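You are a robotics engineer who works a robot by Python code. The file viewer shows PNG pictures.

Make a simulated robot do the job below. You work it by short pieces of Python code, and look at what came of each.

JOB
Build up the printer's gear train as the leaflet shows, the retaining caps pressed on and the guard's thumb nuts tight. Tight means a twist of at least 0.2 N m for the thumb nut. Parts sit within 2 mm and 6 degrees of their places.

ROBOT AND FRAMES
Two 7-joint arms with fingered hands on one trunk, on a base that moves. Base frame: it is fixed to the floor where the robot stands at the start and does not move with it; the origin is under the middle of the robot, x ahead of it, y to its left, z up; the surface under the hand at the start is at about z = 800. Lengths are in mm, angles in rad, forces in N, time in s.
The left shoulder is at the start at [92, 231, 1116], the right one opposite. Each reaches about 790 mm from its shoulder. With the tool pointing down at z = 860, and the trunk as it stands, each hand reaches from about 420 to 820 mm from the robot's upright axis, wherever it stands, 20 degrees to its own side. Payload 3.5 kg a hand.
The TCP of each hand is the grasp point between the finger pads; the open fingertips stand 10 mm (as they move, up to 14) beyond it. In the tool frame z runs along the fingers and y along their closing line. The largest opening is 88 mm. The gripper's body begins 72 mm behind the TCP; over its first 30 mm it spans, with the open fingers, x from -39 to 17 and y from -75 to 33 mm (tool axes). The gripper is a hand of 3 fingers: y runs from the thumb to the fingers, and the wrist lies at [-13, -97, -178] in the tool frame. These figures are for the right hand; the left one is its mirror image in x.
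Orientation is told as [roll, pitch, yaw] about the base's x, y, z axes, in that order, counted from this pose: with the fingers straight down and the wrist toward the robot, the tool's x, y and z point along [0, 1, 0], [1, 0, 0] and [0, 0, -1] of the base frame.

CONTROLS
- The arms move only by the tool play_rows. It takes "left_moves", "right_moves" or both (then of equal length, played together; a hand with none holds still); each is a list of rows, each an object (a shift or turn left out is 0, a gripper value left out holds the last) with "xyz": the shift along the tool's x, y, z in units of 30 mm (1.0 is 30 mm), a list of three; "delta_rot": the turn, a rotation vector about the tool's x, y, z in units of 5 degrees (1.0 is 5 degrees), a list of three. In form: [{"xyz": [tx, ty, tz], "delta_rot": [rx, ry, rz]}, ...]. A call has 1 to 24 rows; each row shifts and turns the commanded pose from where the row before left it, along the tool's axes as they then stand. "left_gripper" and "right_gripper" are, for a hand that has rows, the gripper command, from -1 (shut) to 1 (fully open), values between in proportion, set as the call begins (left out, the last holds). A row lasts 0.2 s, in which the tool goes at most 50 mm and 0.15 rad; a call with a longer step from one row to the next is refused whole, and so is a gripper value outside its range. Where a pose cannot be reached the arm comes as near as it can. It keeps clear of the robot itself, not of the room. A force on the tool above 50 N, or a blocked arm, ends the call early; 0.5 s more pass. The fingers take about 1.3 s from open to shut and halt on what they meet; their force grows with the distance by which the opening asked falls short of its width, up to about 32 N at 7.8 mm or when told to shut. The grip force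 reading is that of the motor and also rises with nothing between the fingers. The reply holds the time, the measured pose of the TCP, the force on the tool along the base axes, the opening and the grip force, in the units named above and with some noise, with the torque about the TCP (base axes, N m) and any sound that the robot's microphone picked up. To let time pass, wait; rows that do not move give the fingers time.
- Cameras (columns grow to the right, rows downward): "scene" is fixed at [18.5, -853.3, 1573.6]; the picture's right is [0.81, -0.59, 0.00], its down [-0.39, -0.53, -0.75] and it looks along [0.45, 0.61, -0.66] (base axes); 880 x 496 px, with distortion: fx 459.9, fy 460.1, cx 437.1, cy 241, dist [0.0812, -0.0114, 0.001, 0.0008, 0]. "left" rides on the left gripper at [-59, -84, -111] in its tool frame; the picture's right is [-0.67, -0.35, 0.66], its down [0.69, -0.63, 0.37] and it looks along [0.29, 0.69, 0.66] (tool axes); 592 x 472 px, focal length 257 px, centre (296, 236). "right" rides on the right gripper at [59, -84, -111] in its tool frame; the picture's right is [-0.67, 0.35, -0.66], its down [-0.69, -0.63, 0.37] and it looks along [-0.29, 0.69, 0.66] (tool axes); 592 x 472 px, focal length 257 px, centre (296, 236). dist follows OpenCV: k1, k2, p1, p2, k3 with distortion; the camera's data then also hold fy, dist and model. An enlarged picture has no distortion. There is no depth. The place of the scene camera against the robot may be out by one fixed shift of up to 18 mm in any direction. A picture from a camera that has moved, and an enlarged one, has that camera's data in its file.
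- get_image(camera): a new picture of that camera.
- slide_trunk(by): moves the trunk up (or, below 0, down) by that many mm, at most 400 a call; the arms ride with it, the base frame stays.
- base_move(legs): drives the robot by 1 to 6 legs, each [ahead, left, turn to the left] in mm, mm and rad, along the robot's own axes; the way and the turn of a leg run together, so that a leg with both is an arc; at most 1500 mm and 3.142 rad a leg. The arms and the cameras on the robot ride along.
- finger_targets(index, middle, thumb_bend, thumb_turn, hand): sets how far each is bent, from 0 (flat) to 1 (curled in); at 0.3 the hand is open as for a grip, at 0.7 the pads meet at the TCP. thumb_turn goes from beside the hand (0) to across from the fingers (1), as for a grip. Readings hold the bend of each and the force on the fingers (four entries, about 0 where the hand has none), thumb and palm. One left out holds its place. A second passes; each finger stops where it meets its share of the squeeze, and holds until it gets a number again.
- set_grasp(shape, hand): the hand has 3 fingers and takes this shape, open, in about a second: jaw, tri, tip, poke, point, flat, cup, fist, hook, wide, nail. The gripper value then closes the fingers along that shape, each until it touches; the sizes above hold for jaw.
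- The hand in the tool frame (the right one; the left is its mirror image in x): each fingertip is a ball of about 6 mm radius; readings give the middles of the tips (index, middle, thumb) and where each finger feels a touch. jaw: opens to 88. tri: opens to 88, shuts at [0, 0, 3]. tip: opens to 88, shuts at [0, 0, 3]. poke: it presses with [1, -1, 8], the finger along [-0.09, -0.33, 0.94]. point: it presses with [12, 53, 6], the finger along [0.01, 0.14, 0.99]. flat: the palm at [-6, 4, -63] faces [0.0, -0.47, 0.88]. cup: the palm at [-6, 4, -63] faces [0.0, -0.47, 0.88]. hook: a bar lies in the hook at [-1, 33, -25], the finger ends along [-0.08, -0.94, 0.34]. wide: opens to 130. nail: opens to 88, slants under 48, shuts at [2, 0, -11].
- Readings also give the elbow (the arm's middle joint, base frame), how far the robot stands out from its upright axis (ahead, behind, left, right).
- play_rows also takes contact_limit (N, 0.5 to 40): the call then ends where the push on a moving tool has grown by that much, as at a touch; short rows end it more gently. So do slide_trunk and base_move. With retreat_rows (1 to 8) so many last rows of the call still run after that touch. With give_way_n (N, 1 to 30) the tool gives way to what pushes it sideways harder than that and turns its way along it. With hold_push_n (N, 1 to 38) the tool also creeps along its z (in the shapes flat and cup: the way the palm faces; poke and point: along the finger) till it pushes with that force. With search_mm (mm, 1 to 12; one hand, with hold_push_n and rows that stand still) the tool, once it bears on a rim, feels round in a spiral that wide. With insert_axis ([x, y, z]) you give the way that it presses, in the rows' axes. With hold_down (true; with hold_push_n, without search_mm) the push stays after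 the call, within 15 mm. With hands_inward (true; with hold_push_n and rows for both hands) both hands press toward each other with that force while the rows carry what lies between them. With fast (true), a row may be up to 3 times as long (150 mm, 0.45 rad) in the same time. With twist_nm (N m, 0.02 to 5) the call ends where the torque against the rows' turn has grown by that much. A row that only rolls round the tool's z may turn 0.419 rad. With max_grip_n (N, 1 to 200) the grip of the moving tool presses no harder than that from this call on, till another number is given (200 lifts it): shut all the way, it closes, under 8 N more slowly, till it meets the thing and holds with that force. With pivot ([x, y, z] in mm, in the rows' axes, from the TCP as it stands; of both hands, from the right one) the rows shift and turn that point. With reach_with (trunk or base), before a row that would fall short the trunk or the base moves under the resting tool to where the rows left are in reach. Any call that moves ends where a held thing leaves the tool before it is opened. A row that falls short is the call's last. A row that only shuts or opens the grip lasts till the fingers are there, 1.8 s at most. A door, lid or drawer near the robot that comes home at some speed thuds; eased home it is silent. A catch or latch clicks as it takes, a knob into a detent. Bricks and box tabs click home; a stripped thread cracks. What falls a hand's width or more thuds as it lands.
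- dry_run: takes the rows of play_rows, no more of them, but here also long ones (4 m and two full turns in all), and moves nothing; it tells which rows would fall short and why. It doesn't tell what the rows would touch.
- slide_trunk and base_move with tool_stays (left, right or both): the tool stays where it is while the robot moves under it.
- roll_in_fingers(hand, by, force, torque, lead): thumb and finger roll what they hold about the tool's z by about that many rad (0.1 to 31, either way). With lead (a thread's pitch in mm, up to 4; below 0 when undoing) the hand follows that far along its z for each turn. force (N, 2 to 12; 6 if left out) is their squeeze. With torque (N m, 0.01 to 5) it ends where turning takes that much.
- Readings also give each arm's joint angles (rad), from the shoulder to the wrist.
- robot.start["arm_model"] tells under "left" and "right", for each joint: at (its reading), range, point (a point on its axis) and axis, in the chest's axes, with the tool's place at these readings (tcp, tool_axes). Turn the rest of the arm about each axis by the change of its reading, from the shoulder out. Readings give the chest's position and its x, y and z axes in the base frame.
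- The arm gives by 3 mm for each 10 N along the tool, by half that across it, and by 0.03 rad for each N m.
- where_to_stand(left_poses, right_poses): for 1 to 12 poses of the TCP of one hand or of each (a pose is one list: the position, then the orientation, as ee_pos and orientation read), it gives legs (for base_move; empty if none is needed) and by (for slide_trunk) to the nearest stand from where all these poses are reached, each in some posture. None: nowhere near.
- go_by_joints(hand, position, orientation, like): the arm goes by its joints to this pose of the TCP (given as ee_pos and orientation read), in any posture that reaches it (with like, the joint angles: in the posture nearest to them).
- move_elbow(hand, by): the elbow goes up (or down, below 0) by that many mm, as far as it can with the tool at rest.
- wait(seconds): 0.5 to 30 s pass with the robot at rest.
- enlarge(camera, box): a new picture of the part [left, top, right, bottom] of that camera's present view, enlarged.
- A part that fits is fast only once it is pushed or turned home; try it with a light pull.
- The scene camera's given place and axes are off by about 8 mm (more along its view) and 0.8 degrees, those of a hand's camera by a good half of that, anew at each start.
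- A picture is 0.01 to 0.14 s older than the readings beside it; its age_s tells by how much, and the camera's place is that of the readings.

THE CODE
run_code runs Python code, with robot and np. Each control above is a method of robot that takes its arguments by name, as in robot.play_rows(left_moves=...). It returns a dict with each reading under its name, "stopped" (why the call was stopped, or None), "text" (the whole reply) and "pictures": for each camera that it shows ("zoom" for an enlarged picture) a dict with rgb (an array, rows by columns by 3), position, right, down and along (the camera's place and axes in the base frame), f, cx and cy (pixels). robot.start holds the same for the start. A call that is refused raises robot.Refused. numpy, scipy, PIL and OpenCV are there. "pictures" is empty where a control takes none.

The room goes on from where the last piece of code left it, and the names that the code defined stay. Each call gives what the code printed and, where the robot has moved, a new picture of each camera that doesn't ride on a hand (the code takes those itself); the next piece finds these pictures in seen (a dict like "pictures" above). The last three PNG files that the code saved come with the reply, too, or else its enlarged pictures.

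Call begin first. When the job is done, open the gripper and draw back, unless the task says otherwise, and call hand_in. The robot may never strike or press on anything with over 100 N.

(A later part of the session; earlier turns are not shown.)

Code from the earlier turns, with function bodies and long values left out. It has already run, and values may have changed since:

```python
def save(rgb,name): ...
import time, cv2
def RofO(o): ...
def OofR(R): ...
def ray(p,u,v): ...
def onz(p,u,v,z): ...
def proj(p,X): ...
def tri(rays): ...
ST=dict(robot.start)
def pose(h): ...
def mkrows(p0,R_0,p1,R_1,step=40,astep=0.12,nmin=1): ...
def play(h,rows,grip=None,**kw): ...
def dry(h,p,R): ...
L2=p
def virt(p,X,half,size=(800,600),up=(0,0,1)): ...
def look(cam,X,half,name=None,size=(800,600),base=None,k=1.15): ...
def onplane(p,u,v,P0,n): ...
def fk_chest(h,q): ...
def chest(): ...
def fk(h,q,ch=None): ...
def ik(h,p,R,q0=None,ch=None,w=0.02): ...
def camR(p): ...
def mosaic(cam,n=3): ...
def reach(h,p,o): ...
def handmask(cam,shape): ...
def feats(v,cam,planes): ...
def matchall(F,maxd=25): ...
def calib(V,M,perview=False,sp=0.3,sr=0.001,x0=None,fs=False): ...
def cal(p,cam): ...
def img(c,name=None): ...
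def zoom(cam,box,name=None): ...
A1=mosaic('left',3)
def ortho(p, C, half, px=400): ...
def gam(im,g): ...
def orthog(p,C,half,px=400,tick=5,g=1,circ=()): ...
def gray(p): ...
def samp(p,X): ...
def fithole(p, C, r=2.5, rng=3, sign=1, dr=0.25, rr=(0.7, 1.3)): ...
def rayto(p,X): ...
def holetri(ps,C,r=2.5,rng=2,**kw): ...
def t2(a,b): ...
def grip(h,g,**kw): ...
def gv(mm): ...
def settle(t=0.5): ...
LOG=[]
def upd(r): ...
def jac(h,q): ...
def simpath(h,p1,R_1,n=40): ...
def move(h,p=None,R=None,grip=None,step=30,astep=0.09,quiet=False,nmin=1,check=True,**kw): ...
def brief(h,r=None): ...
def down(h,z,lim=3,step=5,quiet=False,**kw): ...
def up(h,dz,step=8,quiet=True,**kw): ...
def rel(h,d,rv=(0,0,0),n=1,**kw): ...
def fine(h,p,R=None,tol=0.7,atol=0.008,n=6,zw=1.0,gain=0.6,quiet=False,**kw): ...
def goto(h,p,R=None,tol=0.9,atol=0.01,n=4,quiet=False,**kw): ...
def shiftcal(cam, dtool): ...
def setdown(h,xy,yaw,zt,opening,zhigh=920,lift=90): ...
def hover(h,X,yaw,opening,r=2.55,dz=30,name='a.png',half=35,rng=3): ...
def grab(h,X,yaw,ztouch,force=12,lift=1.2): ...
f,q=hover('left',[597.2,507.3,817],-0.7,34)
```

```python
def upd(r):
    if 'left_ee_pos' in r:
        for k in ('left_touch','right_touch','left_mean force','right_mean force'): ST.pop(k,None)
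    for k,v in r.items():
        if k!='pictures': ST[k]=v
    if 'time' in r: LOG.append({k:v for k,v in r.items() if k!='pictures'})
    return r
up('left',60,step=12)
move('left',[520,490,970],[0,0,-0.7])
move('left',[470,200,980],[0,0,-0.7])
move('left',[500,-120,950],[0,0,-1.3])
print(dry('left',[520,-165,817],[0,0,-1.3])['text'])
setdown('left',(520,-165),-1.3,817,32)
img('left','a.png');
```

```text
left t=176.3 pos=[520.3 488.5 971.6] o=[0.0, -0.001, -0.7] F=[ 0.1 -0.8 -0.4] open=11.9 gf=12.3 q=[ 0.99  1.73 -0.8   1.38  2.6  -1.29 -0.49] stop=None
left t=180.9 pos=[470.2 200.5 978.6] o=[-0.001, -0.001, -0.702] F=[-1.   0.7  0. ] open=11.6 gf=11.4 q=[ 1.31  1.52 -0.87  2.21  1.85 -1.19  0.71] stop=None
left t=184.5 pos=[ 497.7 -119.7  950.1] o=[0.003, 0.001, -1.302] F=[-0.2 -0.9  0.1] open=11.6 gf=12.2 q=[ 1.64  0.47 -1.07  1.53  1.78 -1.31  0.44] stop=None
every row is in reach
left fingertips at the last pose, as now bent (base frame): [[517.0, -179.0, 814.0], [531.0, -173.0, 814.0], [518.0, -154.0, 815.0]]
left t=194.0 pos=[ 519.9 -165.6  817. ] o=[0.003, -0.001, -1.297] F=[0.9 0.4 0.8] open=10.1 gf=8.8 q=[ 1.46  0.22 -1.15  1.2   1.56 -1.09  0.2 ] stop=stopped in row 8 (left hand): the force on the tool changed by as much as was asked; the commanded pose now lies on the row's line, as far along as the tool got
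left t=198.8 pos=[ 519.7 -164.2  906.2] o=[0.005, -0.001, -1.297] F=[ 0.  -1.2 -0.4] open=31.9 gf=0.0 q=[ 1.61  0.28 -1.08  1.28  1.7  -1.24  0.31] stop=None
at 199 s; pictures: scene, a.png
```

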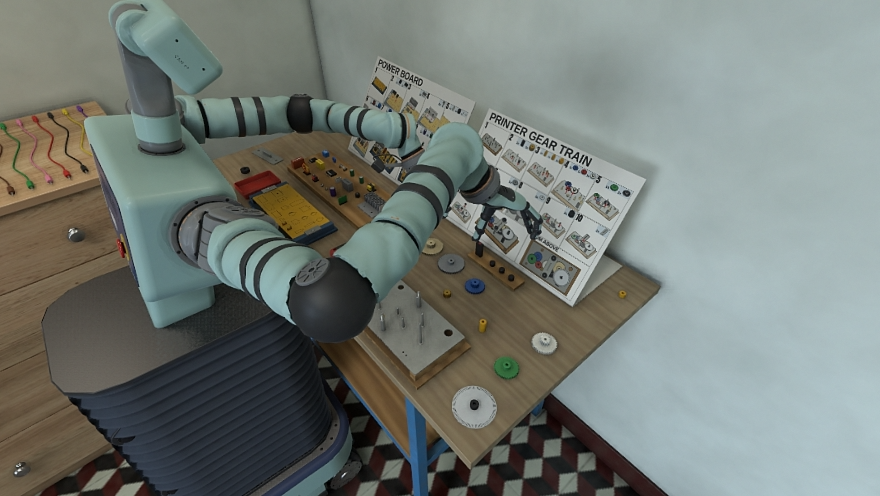

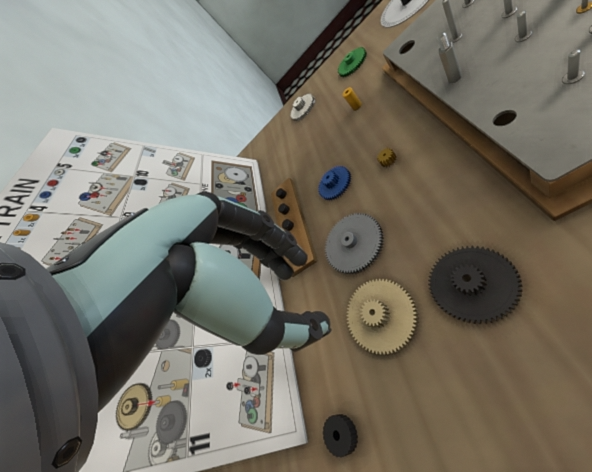

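```python
up('left',70,step=20)
move('left',[470,200,980],[0,0,-0.3])
move('left',[400,450,970],[0,0,0.226])
print(dry('left',[365,497,815],[0,0,0.226])['text'])
G=np.array([364.8,496.6,803.])
f,q=hover('left',G+[0,0,10],0.226,24,r=0,dz=45,half=65)
p=img('left','b.png')
hs=[fithole(look('left',X,12,base=p)['raw'],X,3.3,4) for X in ([374.9,452.7,803],[354.7,540.5,803])]; print(hs)
```

```text
left t=205.4 pos=[469.3 202.8 978.3] o=[-0.002, 0.0, -0.302] F=[-0.3 -0.9  0.4] open=31.9 gf=0.1 q=[ 1.46  1.51 -1.02  2.31  1.66 -1.37  1.36] stop=None
left t=208.7 pos=[400.7 447.5 972.6] o=[0.001, 0.004, 0.229] F=[-0.5 -0.2  0.6] open=31.9 gf=0.1 q=[ 1.23  2.28 -1.2   2.29  1.66 -0.85  1.05] stop=None
every row is in reach
left fingertips at the last pose, as now bent (base frame): [[389.0, 496.0, 810.0], [386.0, 510.0, 810.0], [343.0, 493.0, 811.0]]
  wrist near straight 0.48
  wrist near straight 0.45
hover [364.2 497.5 857.7] None
[(array([373.1 , 452.05, 803.  ]), np.float64(3.4), np.float32(7.8817353)), (array([353. , 539.6, 803. ]), np.float64(3.3499999999999996), np.float32(7.135321))]
at 216 s; pictures: scene, a.png, b.png
```

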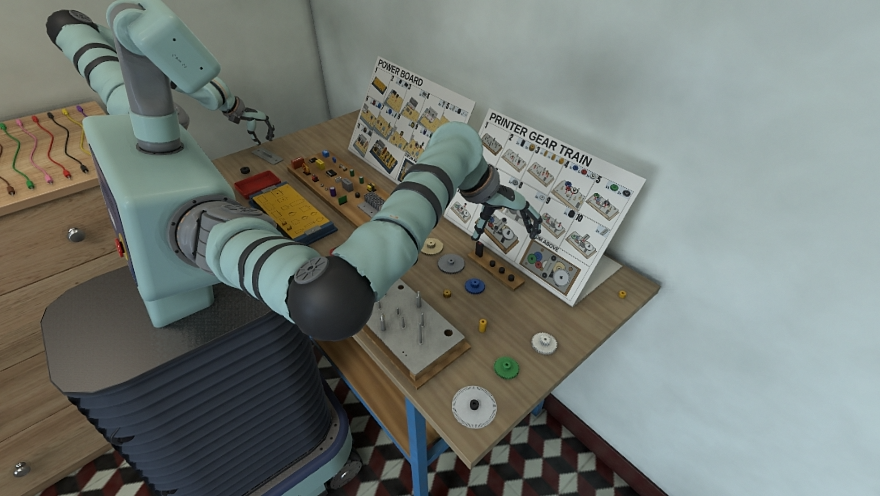

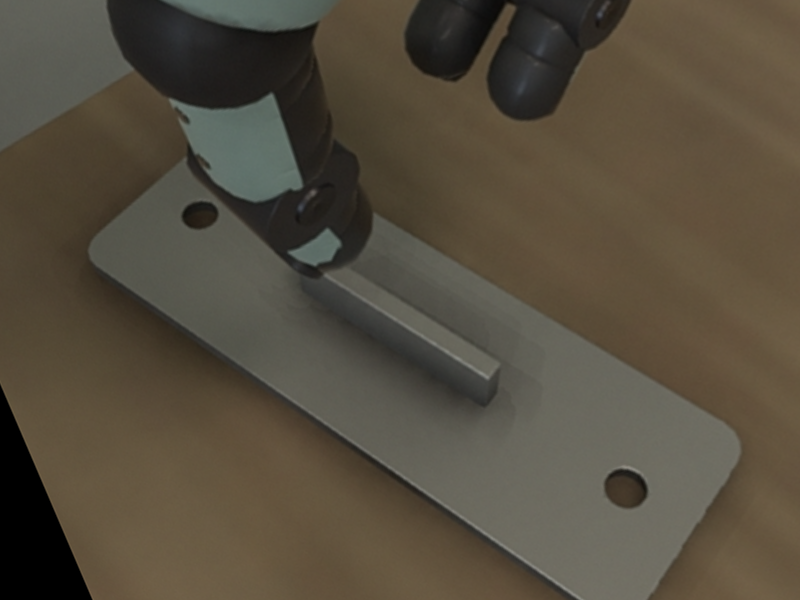

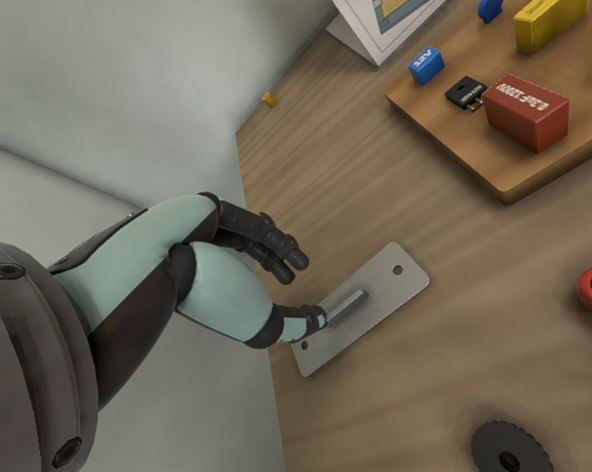

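```python
up('left',45,step=5); brief('left'); print(ST['left_elbow'])
r=upd(robot.move_elbow(hand='left',by=-70)); brief('left'); print(ST['left_elbow'])
G=(hs[0][0]+hs[1][0])/2
print(simpath('left',G+[0,0,10],RofO([0,0,0.226])))
```

```text
wrist near straight 0.45
left t=217.7 pos=[363.4 497.5 903.3] o=[0.0, -0.004, 0.228] F=[-0.4 -0.5 -0.5] open=23.9 gf=0.0 q=[ 1.21  2.32 -1.54  2.26  1.33 -0.49  0.97] stop=None
[22.2, 495.1, 1235.0]
left t=218.9 pos=[363.6 498.3 902.7] o=[-0.001, -0.004, 0.228] F=[0.  0.3 0.3] open=23.9 gf=0.0 q=[ 1.87  2.38 -2.    2.24  1.42 -0.81  0.86] stop=None
[-12.2, 507.9, 1166.9]
(np.float64(0.6278017584299698), np.float64(0.5691498155420407), array([0.98, 0.19, 0.12, 0.27, 1.44, 2.06, 1.82]), array([ 1.99,  2.23, -2.44,  2.17,  0.88, -0.57,  1.18]))
at 219 s; pictures: scene
```

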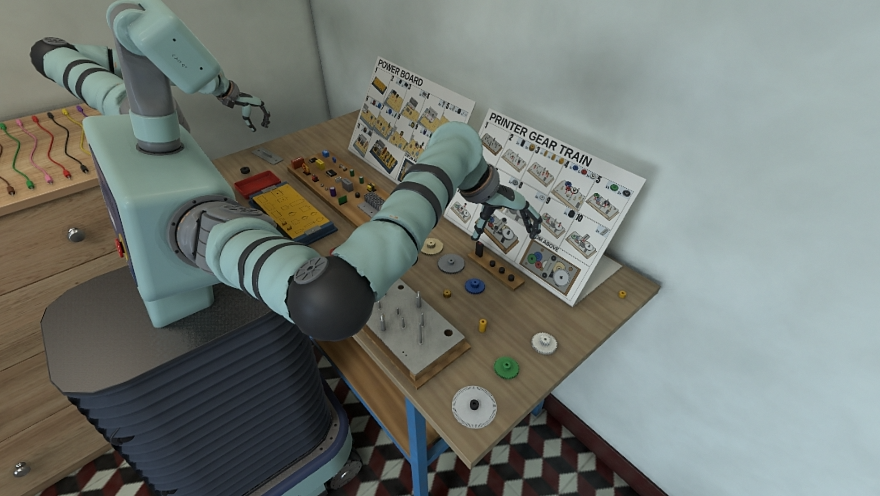

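```python
r=down('left',845,step=5); assert not r['stopped']
fine('left',[G[0],G[1],845],[0,0,0.226])
grab('left',G,0.226,812.5,force=14)
up('left',20,step=4); brief('left'); q=look('left',pose('left')[0]-[0,0,8],65,'b.png')
```

```text
left t=221.7 pos=[363.7 496.8 846. ] o=[-0.002, -0.009, 0.229] F=[ 0.5 -1.1 -0.2] open=23.9 gf=0.0 q=[ 1.82  2.27 -2.2   2.21  1.05 -0.6   1.08] stop=None
left t=224.9 pos=[362.5 495.  846. ] o=[0.001, -0.004, 0.226] F=[ 0.   0.  -0.1] open=23.9 gf=0.0 q=[ 1.81  2.27 -2.19  2.21  1.05 -0.6   1.08] stop=None
left t=230.2 pos=[364.4 495.9 813.5] o=[0.001, -0.006, 0.226] F=[-0.5 -0.4  1.5] open=24.2 gf=0.0 q=[ 1.67  2.15 -2.2   2.17  0.72 -0.48  1.39] stop=stopped in row 10 (left hand): the force on the tool changed by as much as was asked; the commanded pose now lies on the row's line, as far along as the tool got
[None, [10.9, 16.8, 9.1], None]
left t=232.9 pos=[363.6 495.6 813.2] o=[0.001, -0.004, 0.226] F=[ 0.2  0.5 -0.4] open=0.0 gf=14.1 q=[ 1.67  2.15 -2.19  2.18  0.72 -0.48  1.38] stop=None
[[-6.7, 5.6, 2.9], [4.8, 5.2, 4.5], [-1.1, -6.2, 3.3]] [[-7.6, 2.3, 2.9], [4.5, 1.9, 4.5], [-0.7, -2.5, 3.0]] [5.5, 9.8, 0.0, 0.0, 14.9, 0.0]
  wrist near straight 0.48
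left t=234.3 pos=[363.3 495.4 834.4] o=[0.001, -0.004, 0.226] F=[ 1.3  0.  -2.3] open=0.0 gf=14.3 q=[ 1.61  2.2  -2.07  2.21  0.89 -0.51  1.25] stop=None
at 234 s; pictures: scene, b.png
```

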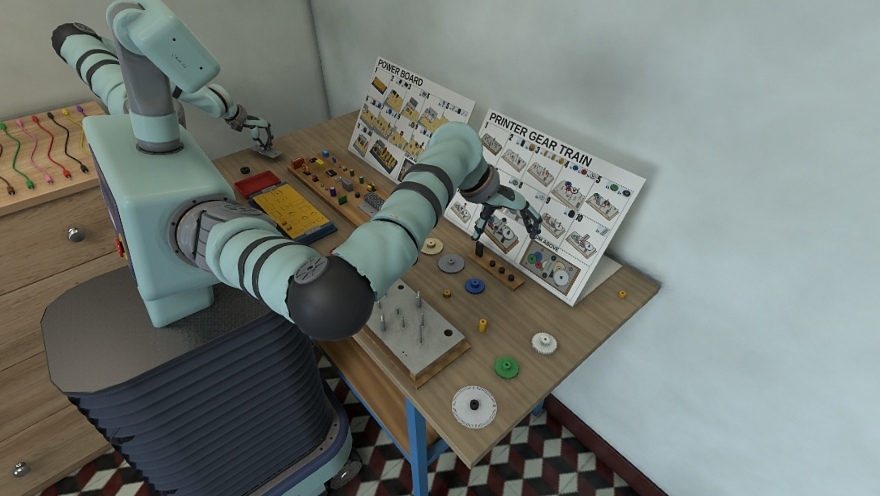

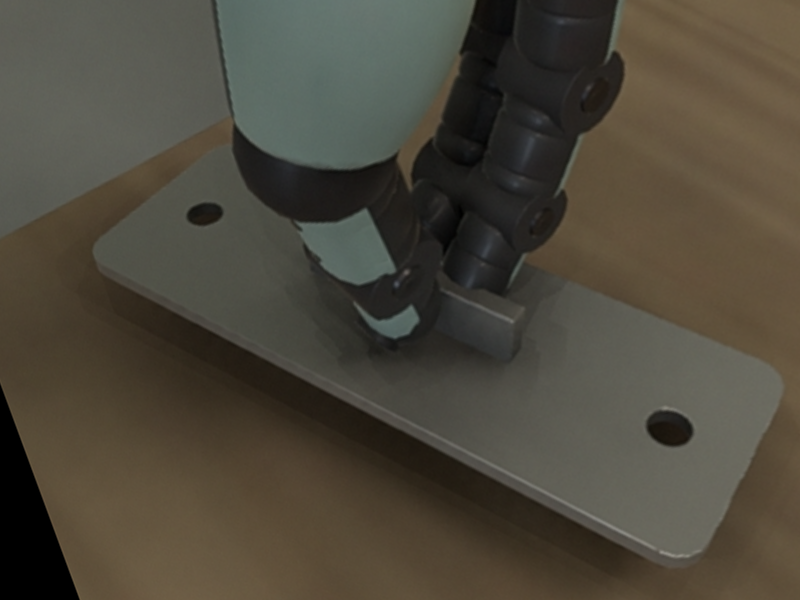

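```python
up('left',70,step=6); up('left',70,step=12)
move('left',[470,250,980],[0,0,0.0])
move('left',[470,50,970],[0,0,-0.8])
move('left',[470,-98,950],[0,0,-1.5])
setdown('left',(470,-98),-1.5,813,22)
img('left','a.png');
```

```text
left t=242.2 pos=[469.5 248.4 979. ] o=[-0.004, -0.002, 0.005] F=[ 0.3 -0.1 -1. ] open=0.0 gf=14.0 q=[ 1.66  1.63 -1.28  2.34  1.61 -1.41  1.65] stop=None
left t=244.5 pos=[468.9  51.6 970.4] o=[-0.003, 0.007, -0.81] F=[0.6 0.5 0.5] open=0.0 gf=14.1 q=[ 1.71  1.1  -1.24  2.14  1.67 -1.22  1.06] stop=None
left t=247.4 pos=[472.  -98.8 948.8] o=[0.007, -0.005, -1.494] F=[ 0.7 -0.4 -0.6] open=0.0 gf=13.8 q=[ 1.69  0.58 -1.16  1.64  1.95 -1.2   0.22] stop=None
left t=254.3 pos=[470.4 -98.6 814.2] o=[-0.003, 0.002, -1.501] F=[-0.2 -0.5  0.5] open=0.0 gf=14.1 q=[ 1.44  0.49 -1.25  1.56  1.7  -1.04  0.08] stop=stopped in row 6 (left hand): the force on the tool changed by as much as was asked; the commanded pose now lies on the row's line, as far along as the tool got
left t=259.3 pos=[471.1 -96.3 903.4] o=[-0.004, 0.002, -1.501] F=[-0.3  0.  -0.2] open=21.6 gf=0.0 q=[ 1.6   0.56 -1.19  1.63  1.87 -1.16  0.18] stop=None
at 259 s; pictures: scene, a.png
```

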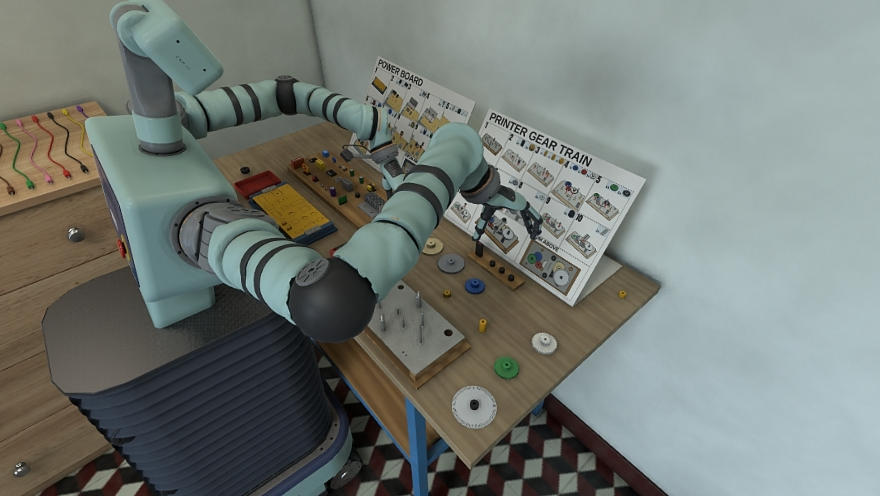

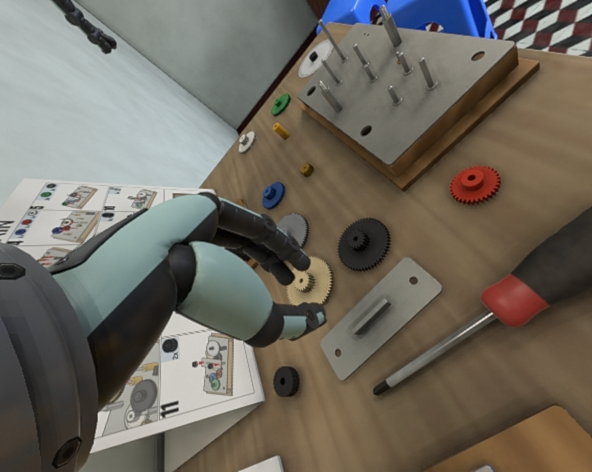

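```python
NB=onz(p,508,460,811); print(NB)
up('left',70,step=20)
move('left',[470,200,980],[0,0,-0.3])
move('left',[420,420,970],[0,0,0.8])
for yaw in (-0.8,0,0.5,0.9,1.3,1.7):
    print(yaw,dry('left',[NB[0],NB[1],900],[0,0,yaw])['text'].split('\n')[0]); print('   ',dry('left',[NB[0],NB[1],811],[0,0,yaw])['text'].split('\n')[0])
```

```text
[277.06 444.49 811.  ]
left t=264.5 pos=[469.2 202.8 980.5] o=[0.001, -0.001, -0.296] F=[-0.1 -0.4 -0.6] open=21.6 gf=0.1 q=[ 1.64  1.54 -1.21  2.33  1.64 -1.3   1.37] stop=None
left t=267.5 pos=[420.  419.1 969.9] o=[-0.006, -0.003, 0.799] F=[ 0.3  0.1 -0.2] open=21.6 gf=0.1 q=[ 1.5   1.99 -1.27  2.36  1.67 -1.64  2.15] stop=None
-0.8 every row is in reach
    every row is in reach
0 left hand would fall short: row 3, 4 (row 3: joint 2, 4 at its end (1 is at the shoulder); short by 21.0 mm and 0.105 rad; another posture of the arm reaches the last pose; with reach_with the robot looks for a place from which the rows are in reach)
    every row is in reach
0.5 left hand would fall short: row 2, 3 (row 2: joint 2, 4 at its end (1 is at the shoulder); short by 33.0 mm and 0.07 rad; the last pose is in reach with the trunk moved by 50.0 mm; with reach_with the robot looks for a place from which the rows are in reach)
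    left hand would fall short: row 3, 4 (row 3: joint 2, 4 at its end (1 is at the shoulder); short by 43.0 mm and 0.07 rad; another posture of the arm reaches the last pose; with reach_with the robot looks for a place from which the rows are in reach)
0.9 left hand would fall short: row 2, 3 (row 2: joint 2, 4 at its end (1 is at the shoulder); short by 31.0 mm and 0.017 rad; the last pose is in reach with the trunk moved by 100.0 mm; with reach_with the robot looks for a place from which the rows are in reach)
    left hand would fall short: row 3, 4 (row 3: joint 2, 4 at its end (1 is at the shoulder); short by 44.0 mm and 0.035 rad; the last pose is in reach with the trunk moved by 50.0 mm; with reach_with the robot looks for a place from which the rows are in reach)
1.3 left hand would fall short: row 2, 3 (row 2: joint 2, 4 at its end (1 is at the shoulder); short by 18.0 mm and 0.052 rad; the last pose is in reach with the trunk moved by 50.0 mm; with reach_with the robot looks for a place from which the rows are in reach)
    left hand would fall short: row 4 (row 4: joint 4, 7 at its end (1 is at the shoulder); short by 55.0 mm and 0.14 rad; another posture of the arm reaches the last pose; with reach_with the robot looks for a place from which the rows are in reach)
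1.7 left hand would fall short: row 5 (row 5: joint 2, 4 at its end (1 is at the shoulder); short by 26.0 mm and 0.122 rad; another posture of the arm reaches the last pose; with reach_with the robot looks for a place from which the rows are in reach)
    left hand would fall short: row 4, 5 (row 4: joint 4, 7 at its end (1 is at the shoulder); short by 33.0 mm and 0.14 rad; another posture of the arm reaches the last pose; with reach_with the robot looks for a place from which the rows are in reach)
at 267 s; pictures: scene
```

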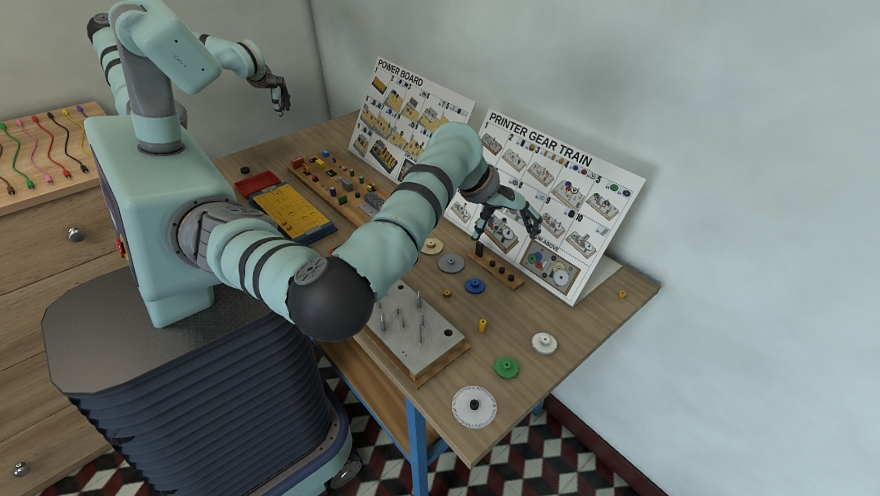

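```python
move('left',[540,480,1000],[0,0,0.3])
move('right',[560,-440,1060],[0,0,-0.5])
r=upd(robot.slide_trunk(by=-70,contact_limit=5)); print(r['stopped'],ST['chest position'],ST['chest axes'],ST['stands out']); brief('left');brief('right')
```

```text
left t=270.8 pos=[538.6 479.4 998.1] o=[0.002, 0.009, 0.304] F=[-0.6  0.1 -0.2] open=21.6 gf=0.0 q=[ 1.54  1.81 -1.31  1.74  1.76 -1.18  1.05] stop=None
right t=272.8 pos=[ 559.9 -442.  1059.8] o=[0.003, 0.002, -0.503] F=[ 0.1 -0.1  0.1] open=87.6 gf=0.1 q=[ 1.4   1.61 -0.84  1.68 -2.4   1.73 -2.73] stop=None
None [68.2, 0.2, 1016.1] [[0.9486, 0.0, -0.3163], [0.0, 1.0, -0.0001], [0.3163, 0.0001, 0.9486]] [616.0, 240.0, 588.0, 583.0]
left t=277.7 pos=[539.6 478.7 928.8] o=[0.002, 0.007, 0.304] F=[-0.7  0.2  0.9] open=21.6 gf=0.0 q=[ 1.17  1.96 -0.81  1.84  1.83 -1.19  1.05] stop=None
right t=277.7 pos=[ 561.1 -440.1  989.2] o=[0.003, 0.002, -0.503] F=[-0.2 -0.3  0. ] open=87.6 gf=0.0 q=[ 1.42  1.76 -0.75  1.8  -2.34  1.75 -2.71] stop=None
at 278 s; pictures: scene
```

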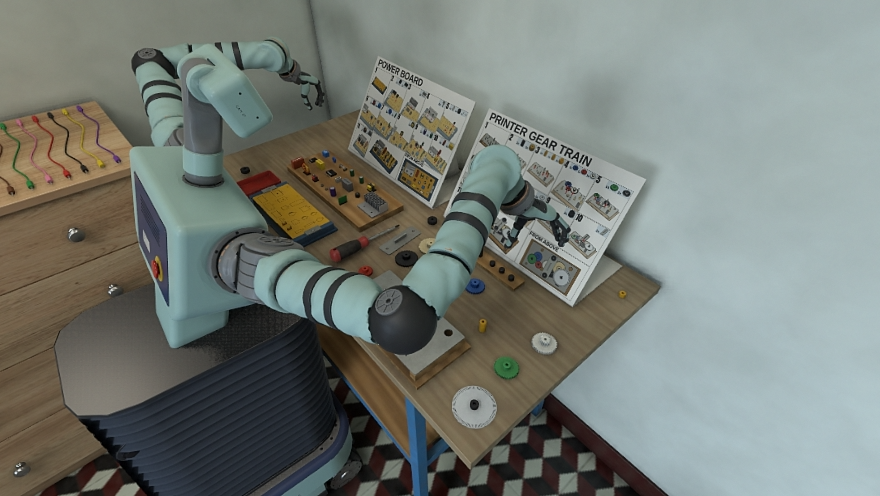

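```python
r=upd(robot.slide_trunk(by=-80,tool_stays='both')); print(r['stopped'],ST['chest position'],ST['chest axes'],ST['stands out'],ST['trunk travel left (down, up)']); brief('left');brief('right');print(ST['left_elbow'],ST['right_elbow'])
for yaw in (-0.4,0,0.3,0.6):
    print(yaw,dry('left',[731,515,811],[0,0,yaw])['text'].split('\n')[0])
for yaw in (-0.9,-0.6,-0.3,0,0.4):
    print(yaw,dry('right',[772,-545,810],[0,0,yaw])['text'].split('\n')[0])
```

```text
None [112.7, -0.0, 917.7] [[0.8855, -0.0001, -0.4646], [0.0, 1.0, -0.0001], [0.4646, 0.0001, 0.8855]] [616.0, 249.0, 565.0, 575.0] [-24.0, 431.0]
left t=280.6 pos=[539.9 479.2 929.1] o=[0.002, 0.007, 0.304] F=[ 0.1 -0.1  0.9] open=21.6 gf=0.0 q=[ 1.24  2.23 -0.57  1.8   2.2  -1.34  0.94] stop=None
right t=280.6 pos=[ 560.7 -440.9  988.2] o=[0.003, 0.002, -0.503] F=[-1.1  0.  -0.5] open=87.6 gf=0.0 q=[ 2.16  1.84 -1.03  1.74 -2.43  2.12 -3.01] stop=None
[158.3, 495.6, 1058.8] [245.3, -509.2, 1015.2]
-0.4 every row is in reach
0 every row is in reach
0.3 every row is in reach
0.6 every row is in reach
-0.9 every row is in reach
-0.6 every row is in reach
-0.3 right hand would fall short: row 4, 5 (row 4: joint 7 at its end (1 is at the shoulder); short by 24.0 mm and 0.017 rad; another posture of the arm reaches the last pose; with reach_with the robot looks for a place from which the rows are in reach)
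0 right hand would fall short: row 3, 4, 5 (row 3: joint 1, 7 at its end (1 is at the shoulder); short by 47.0 mm and 0.087 rad; no clear posture reaches the last pose from here; it does with the base 100.0 mm ahead and 0.0 to the left; it does with the tool turned by [0.0, -0.524, 0.0] rad about the base axes; with reach_with the robot looks for a place from which the rows are in reach)
0.4 right hand would fall short: row 2, 3, 4, 5 (row 2: joint 1, 7 at its end (1 is at the shoulder); short by 57.0 mm and 0.175 rad; no clear posture reaches the last pose from here; it does with the base 71.0 mm ahead and -71.0 to the left; with reach_with the robot looks for a place from which the rows are in reach)
at 281 s; pictures: scene
```

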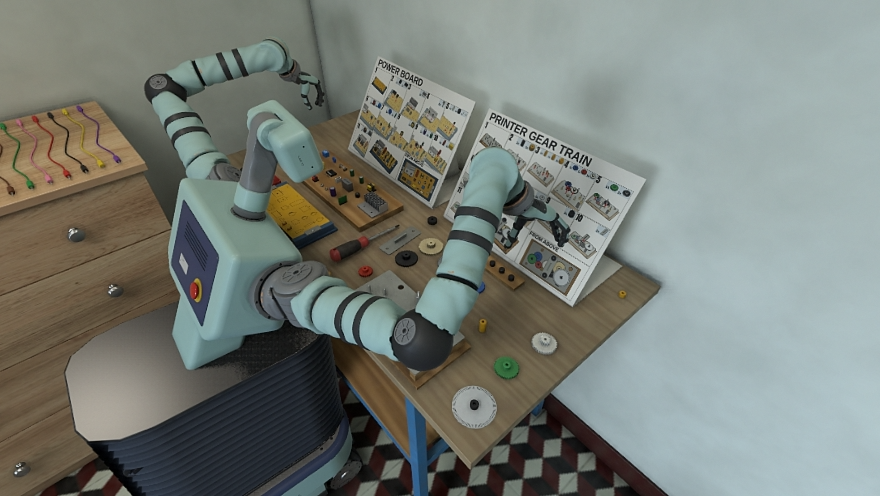

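```python
print(onz(A1,2*529,2*135,803),onz(A1,2*780,2*5,803))
grip('left',gv(24))
goto('left',[680,515,900],[0,0,-0.4],step=15)
settle(); p=img('left','b.png')
q=look('left',[731,515,816],30,'a.png',base=p); print(fithole(q['raw'],[731,515,816],2.7,5))
```

```text
[766.65 610.39 803.  ] [778.61 411.38 803.  ]
left t=286.7 pos=[679.3 515.4 900.1] o=[0.003, -0.002, -0.404] F=[ 0.2 -0.5 -0.1] open=22.5 gf=0.0 q=[ 1.68  1.41 -0.45  0.83  2.13 -1.89  0.04] stop=None
(array([730.9, 513.9, 816. ]), np.float64(2.7), np.float32(7.147299))
at 287 s; pictures: scene, b.png, a.png
```

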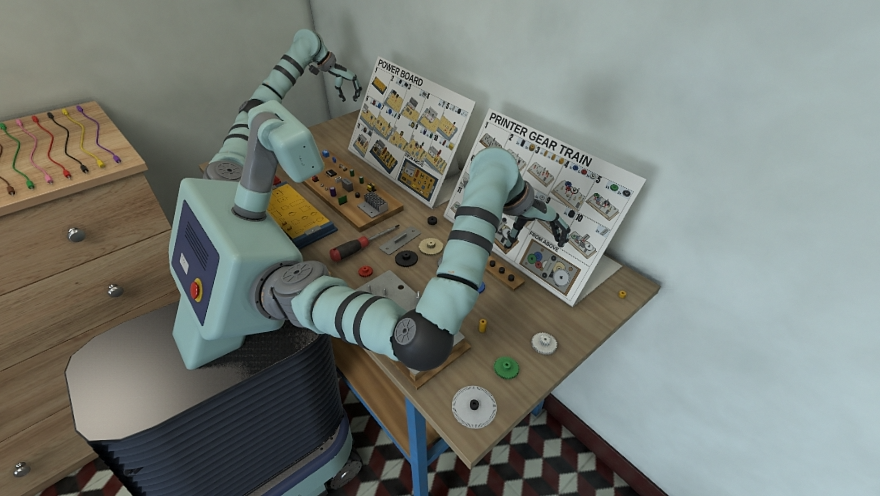

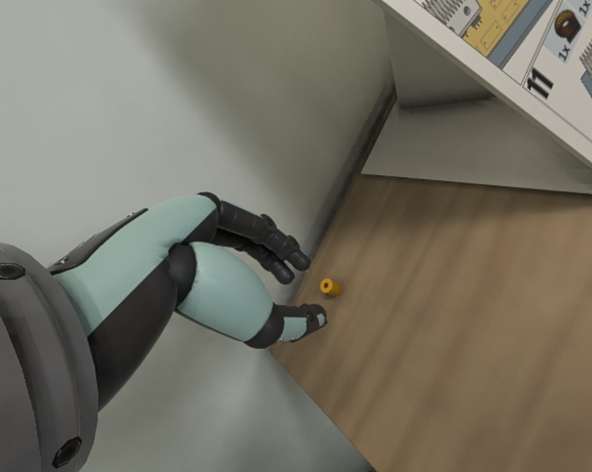

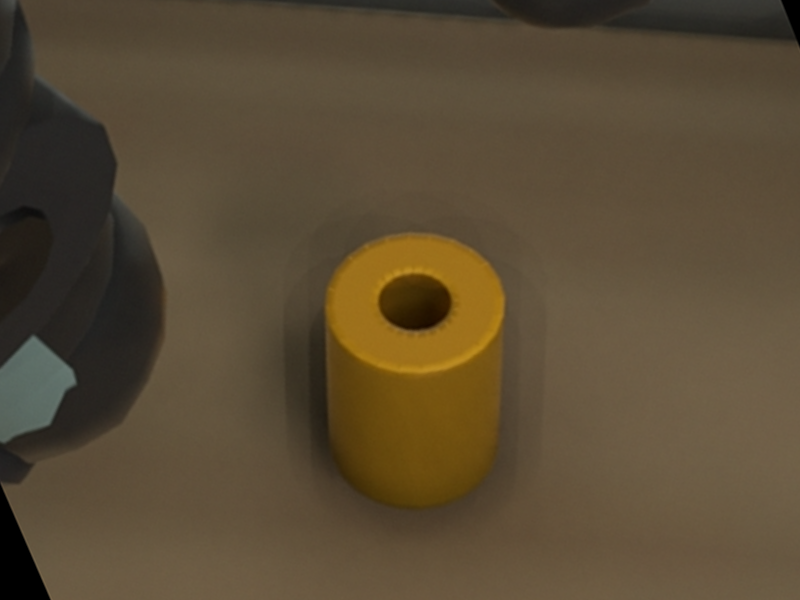

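```python
X=np.array([730.9,513.9,816])
r=move('left',[X[0],X[1],880],[0,0,-0.4],step=5,contact_limit=3); assert not r['stopped']
r=down('left',840); assert not r['stopped']
settle(); q=look('left',X,25,'a.png'); f=fithole(q['raw'],X,2.7,4); print(f); assert f[2]>4
X=f[0]; fine('left',[X[0],X[1],838],[0,0,-0.4],zw=0.3)
r=down('left',826,step=3); assert not r['stopped']
fine('left',[X[0],X[1],826],[0,0,-0.4],zw=0.3)
r=down('left',813,lim=2,step=2); assert not r['stopped']
grip('left',-1,max_grip_n=8); settle(); brief('left'); print(ST['left_fingertips'],ST.get('left_touch'),ST['left_finger forces'])
up('left',20,step=4); q=look('left',pose('left')[0]-[0,0,4],25,'b.png')
```

```text
Traceback (most recent call last):
  File "code45", line 3, in <module>
    r=move('left',[X[0],X[1],880],[0,0,-0.4],step=5,contact_limit=3); assert not r['stopped']
  File "code27", line 37, in move
    if 'every row is in reach' not in t: raise RuntimeError('not in reach: '+t)
                                         ^^^^^^^^^^^^^^^^^^^^^^^^^^^^^^^^^^^^^^
RuntimeError: not in reach: left hand would fall short: row 1 (row 1: the arm is stretched; short by 8.0 mm and 0.0 rad; no clear posture reaches the last pose from here; it does with the base 100.0 mm ahead and 0.0 to the left; it does with the tool turned by [0.105, -0.244, 0.0] rad about the base axes; with reach_with the robot looks for a place from which the rows are in reach)
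left fingertips at the last pose, as now bent (base frame): [[745.0, 500.0, 876.0], [752.0, 513.0, 877.0], [716.0, 521.0, 877.0]]
at 287 s; pictures: scene
```

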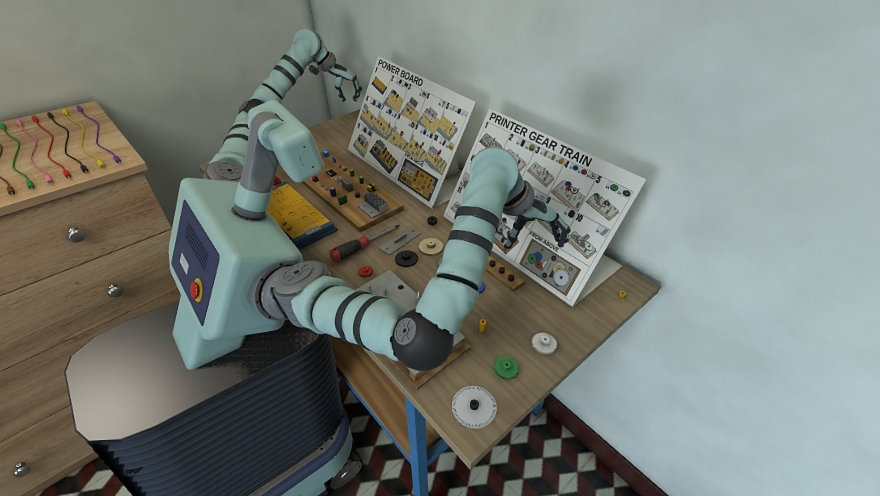

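```python
YW=0.1
r=move('left',[680,514,880],[0,0,YW],step=8,contact_limit=3); assert not r['stopped']
r=move('left',[X[0],X[1],852],[0,0,YW],step=5,contact_limit=3); assert not r['stopped']
r=down('left',840); assert not r['stopped']
settle(); q=look('left',X,25,'a.png'); f=fithole(q['raw'],X,2.7,4); print(f); assert f[2]>4
X=f[0]; fine('left',[X[0],X[1],838],[0,0,YW],zw=0.3)
r=down('left',826,step=3); assert not r['stopped']
fine('left',[X[0],X[1],826],[0,0,YW],zw=0.3)
r=down('left',813,lim=2,step=2); assert not r['stopped']
grip('left',-1,max_grip_n=8); settle(); brief('left'); print(ST['left_fingertips'],ST.get('left_touch'),ST['left_finger forces'])
up('left',20,step=4); q=look('left',pose('left')[0]-[0,0,4],25,'b.png')
```

```text
left t=289.2 pos=[681.4 512.4 879.1] o=[0.0, 0.003, 0.099] F=[-0.6 -0.2  0.3] open=22.5 gf=0.0 q=[ 1.52  1.54 -0.53  1.18  1.88 -1.64  0.61] stop=None
left t=292.0 pos=[732.2 514.8 853.2] o=[0.001, 0.006, 0.096] F=[ 0.  -0.4  0.2] open=22.5 gf=0.0 q=[ 1.64  1.34 -0.56  0.91  1.74 -1.59  0.47] stop=None
left t=293.1 pos=[730.8 516.8 839.2] o=[0.002, 0.004, 0.097] F=[0.8 0.8 0.7] open=22.5 gf=0.1 q=[ 1.59  1.35 -0.56  0.94  1.73 -1.55  0.47] stop=None
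(array([732.8 , 515.35, 816.  ]), np.float64(2.75), np.float32(6.662487))
left t=296.6 pos=[732.6 514.7 838.3] o=[0.001, 0.0, 0.097] F=[-0.5  0.5  0.1] open=22.5 gf=0.1 q=[ 1.59  1.34 -0.56  0.93  1.72 -1.54  0.46] stop=None
left t=297.9 pos=[732.8 515.  825.8] o=[0.002, 0.002, 0.099] F=[ 1.7  0.2 -0.2] open=22.5 gf=0.0 q=[ 1.55  1.34 -0.55  0.95  1.72 -1.51  0.46] stop=None
left t=297.9 pos=[732.8 515.  825.8] o=[0.002, 0.002, 0.099] F=[ 1.7  0.2 -0.2] open=22.5 gf=0.0 q=[ 1.55  1.34 -0.55  0.95  1.72 -1.51  0.46] stop=None
left t=299.8 pos=[732.1 514.3 812.6] o=[0.002, 0.001, 0.099] F=[-0.5  0.4  0.2] open=22.5 gf=0.0 q=[ 1.52  1.35 -0.55  0.97  1.71 -1.48  0.46] stop=None
left t=301.6 pos=[732.2 514.3 812.6] o=[0.002, 0.0, 0.1] F=[ 0.3  0.4 -0.2] open=6.2 gf=5.5 q=[ 1.52  1.35 -0.55  0.97  1.71 -1.48  0.46] stop=None
[[-8.0, 5.7, 3.4], [6.8, 9.9, 3.3], [0.5, -9.9, 2.3]] [[-5.3, 3.7, 3.1], [4.6, 7.2, 3.4], [-0.4, -5.4, 1.8]] [3.3, 2.9, 0.0, 0.0, 5.3, 0.1]
at 303 s; pictures: scene, a.png, b.png
```

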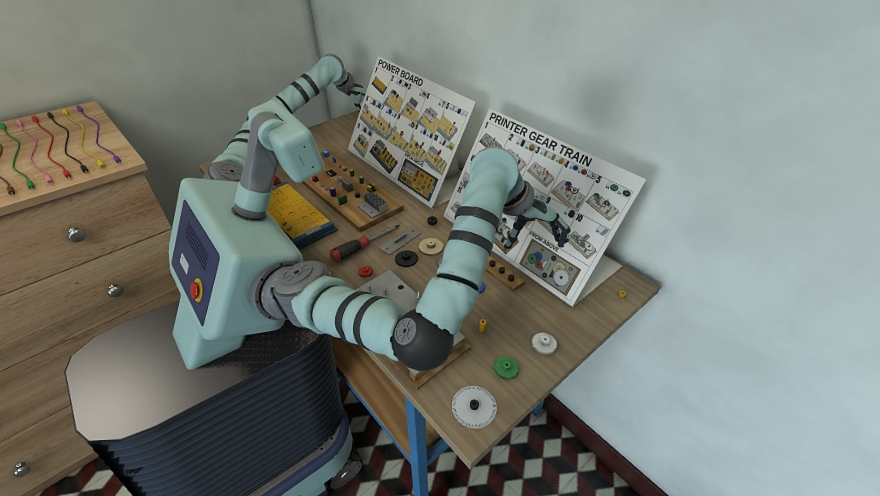

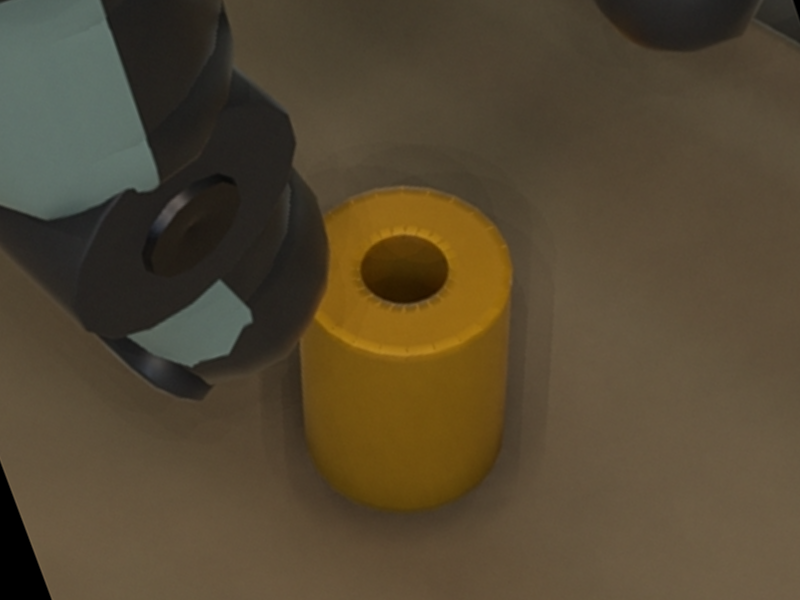

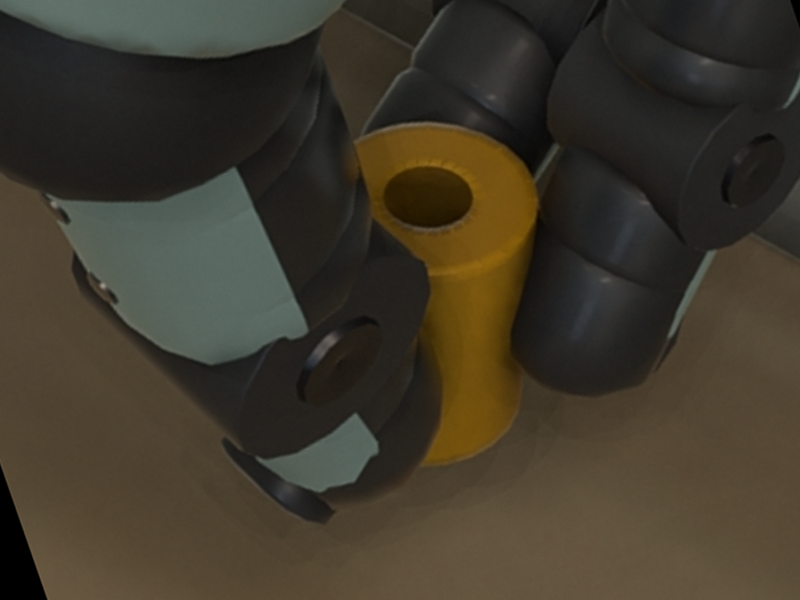

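```python
move('left',[660,514,870],[0,0,0.1],step=8)
move('left',[540,490,950],[0,0,0.1],step=15)
r=upd(robot.slide_trunk(by=150,tool_stays='both')); print(r['stopped'],ST['chest position'],ST['trunk travel left (down, up)']); brief('left');brief('right')
move('right',[500,-480,1050],[0,0,-0.6])
move('left',[470,200,980],[0,0,-0.5])
move('left',[450,-100,950],[0,0,-1.2])
print(dry('left',[440,-235,812],[0,0,-1.3])['text'])
```

```text
left t=305.7 pos=[660.5 512.4 870. ] o=[-0.002, 0.004, 0.099] F=[ 0.6 -0.2  0. ] open=5.9 gf=7.8 q=[ 1.36  1.63 -0.49  1.31  1.93 -1.54  0.63] stop=None
left t=308.2 pos=[540.8 489.1 949. ] o=[-0.002, 0.001, 0.109] F=[ 0.2 -0.2  0.6] open=5.7 gf=7.9 q=[ 1.29  2.21 -0.58  1.68  2.35 -1.38  0.63] stop=None
None [34.8, 0.7, 1098.3] [-176.0, 278.0]
left t=311.1 pos=[540.4 489.2 946.8] o=[0.004, 0.003, 0.108] F=[ 0.3 -0.2  0.6] open=5.3 gf=7.9 q=[ 1.    1.77 -0.87  1.68  1.77 -0.98  0.7 ] stop=None
right t=311.1 pos=[ 561.9 -441.1  988.5] o=[0.001, 0.002, -0.503] F=[ 0.3 -0.3  0.5] open=87.6 gf=0.1 q=[ 1.58  1.67 -1.32  1.77 -2.29  1.38 -2.43] stop=None
right t=312.4 pos=[ 497.5 -481.6 1049.4] o=[0.003, -0.002, -0.598] F=[ 0.7 -0.4  0.9] open=87.6 gf=0.2 q=[ 1.64  1.9  -1.26  1.88 -2.23  1.53 -2.54] stop=None
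left t=315.2 pos=[468.7 199.3 982.7] o=[0.0, -0.005, -0.502] F=[-0.8  0.3  0.2] open=5.3 gf=8.0 q=[ 1.32  1.5  -0.85  2.27  1.76 -1.31  1.05] stop=None
left t=317.9 pos=[ 450.  -100.6  951.1] o=[-0.007, 0.002, -1.203] F=[ 0.1 -0.1 -0.5] open=5.4 gf=5.1 q=[ 1.58  0.55 -1.05  1.81  1.67 -1.39  0.78] stop=None
every row is in reach
left fingertips at the last pose, as now bent (base frame): [[436.0, -239.0, 807.0], [452.0, -240.0, 807.0], [439.0, -225.0, 808.0]]
at 318 s; pictures: scene
```

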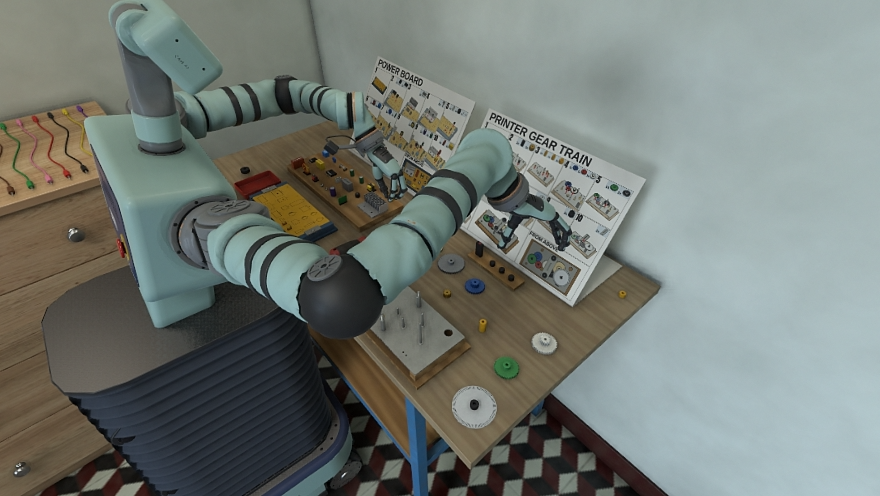

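```python
setdown('left',(445,-235),-1.3,812.5,22)
p=img('left','a.png'); look('left',[445,-235,812],30,'b.png',base=p)
move('left',[450,100,1000],[0,0,-0.8])
```

```text
left t=327.4 pos=[ 444.1 -235.6  812.5] o=[-0.006, -0.003, -1.296] F=[ 0.7 -1.2  0.3] open=7.5 gf=6.6 q=[ 1.48  0.05 -1.2   1.24  1.38 -1.11  0.47] stop=stopped in row 9 (left hand): the force on the tool changed by as much as was asked; the commanded pose now lies on the row's line, as far along as the tool got
left t=332.0 pos=[ 445.9 -235.2  900. ] o=[-0.006, -0.003, -1.296] F=[-0.9  0.1 -0.6] open=20.1 gf=0.0 q=[ 1.63  0.1  -1.11  1.32  1.54 -1.26  0.57] stop=None
left t=336.5 pos=[ 449.9  100.5 1002.8] o=[0.005, -0.005, -0.807] F=[-0.4 -0.3 -0.7] open=20.1 gf=0.0 q=[ 1.5   1.22 -0.91  2.23  1.83 -1.41  1.01] stop=None
at 336 s; pictures: scene, a.png, b.png
```

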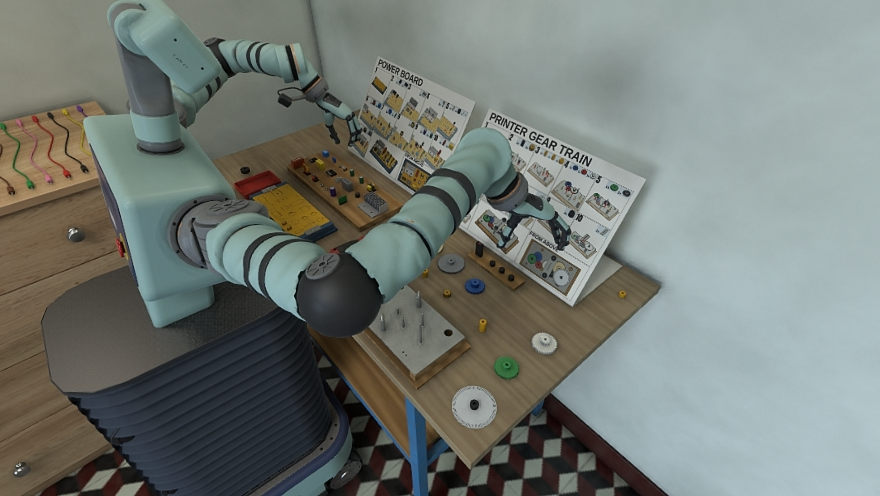

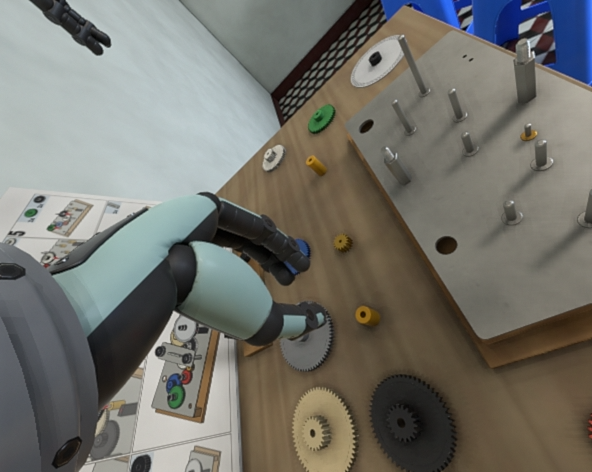

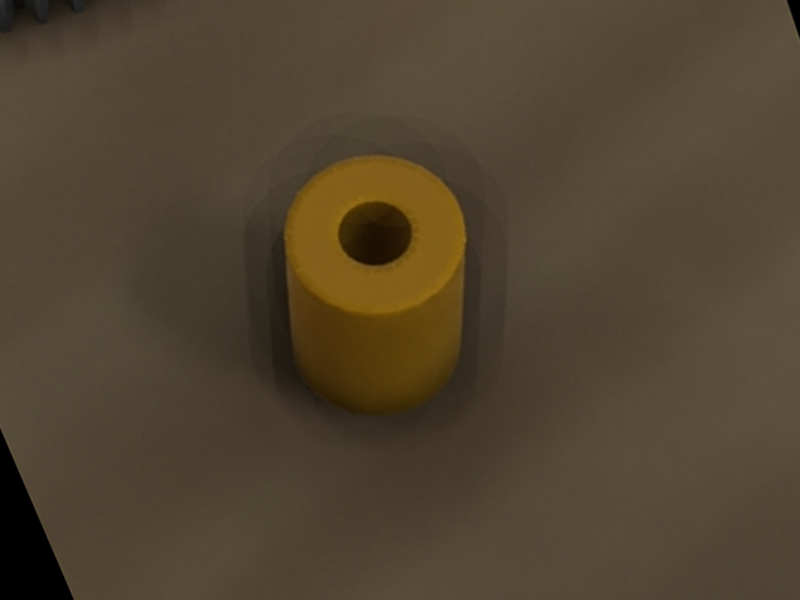

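```python
VR=[]
for p_,o in [([520,-400,970],[0,0,-0.6]),([530,-330,950],[0,0,-0.1]),([520,-300,970],[0,0,0.5]),([520,-300,990],[0,0,1.0]),([510,-300,980],[0.4,0,0.3]),([510,-320,980],[0,0.45,0.1]),([510,-350,980],[-0.45,0,0.0]),([520,-350,990],[0,-0.35,-0.4]),([520,-250,960],[0,0,-0.7]),([520,-200,960],[0,0,-1.1])]:
    try:
        move('right',p_,o); settle(); VR.append(mosaic('right',2))
    except RuntimeError as e: print('skip',p_,o,str(e)[:150])
save(np.vstack([np.hstack([cv2.resize(v['rgb'],(296,236),interpolation=cv2.INTER_AREA) for v in (VR+VR+VR)[k*3:k*3+3]]) for k in range(3)]),'a.png')
```

```text
right t=338.0 pos=[ 520.9 -398.8  970.1] o=[0.002, -0.003, -0.6] F=[-0.3  0.1 -0.2] open=87.6 gf=0.1 q=[ 1.57  1.7  -1.31  2.03 -2.44  1.55 -2.19] stop=None
right t=340.7 pos=[ 529.  -328.6  951.5] o=[0.003, 0.004, -0.1] F=[-0.1  0.1 -0.5] open=87.6 gf=0.1 q=[ 1.51  1.65 -1.27  2.08 -2.29  1.24 -2.42] stop=None
skip [520, -300, 970] [0, 0, 0.5] not in reach: right hand would fall short: row 4 (row 4: joint 7 at its end (1 is at the shoulder); short by 6.0 mm and 0.087 rad; another posture of 
skip [520, -300, 990] [0, 0, 1.0] not in reach: right hand would fall short: row 3, 4, 5, 6 (row 3: joint 7 at its end (1 is at the shoulder); short by 4.0 mm and 0.087 rad; another po
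skip [510, -300, 980] [0.4, 0, 0.3] not in reach: right hand would fall short: row 3 (row 3: joint 7 at its end (1 is at the shoulder); short by 3.0 mm and 0.07 rad; another posture of t
right t=344.5 pos=[ 509.2 -320.4  980.6] o=[-0.007, 0.441, 0.082] F=[-0.7  0.6  0.6] open=87.6 gf=0.0 q=[ 2.24  1.46 -2.05  1.76 -1.65  1.36 -3.01] stop=None
right t=347.5 pos=[ 510.1 -349.8  978.4] o=[-0.445, 0.014, 0.016] F=[ 0.8 -0.6 -0.2] open=87.6 gf=0.1 q=[ 2.34  1.55 -2.18  2.17 -2.48  1.39 -2.51] stop=None
right t=350.2 pos=[ 520.4 -352.3  988.8] o=[0.001, -0.356, -0.399] F=[-0.9  0.3  0.3] open=87.6 gf=0.0 q=[ 2.44  1.67 -2.35  2.31 -2.86  1.34 -1.72] stop=None
right t=352.6 pos=[ 519.8 -248.1  962.1] o=[-0.002, -0.003, -0.706] F=[ 0.7  0.7 -0.8] open=87.6 gf=0.1 q=[ 2.3   1.23 -2.07  2.09 -2.32  1.58 -1.58] stop=None
right t=355.1 pos=[ 521.  -199.9  959.7] o=[0.002, 0.0, -1.1] F=[ 0.2 -0.8 -0.3] open=87.6 gf=0.1 q=[ 2.28  0.96 -2.01  1.92 -2.18  1.83 -1.34] stop=None
at 356 s; pictures: scene, a.png
```

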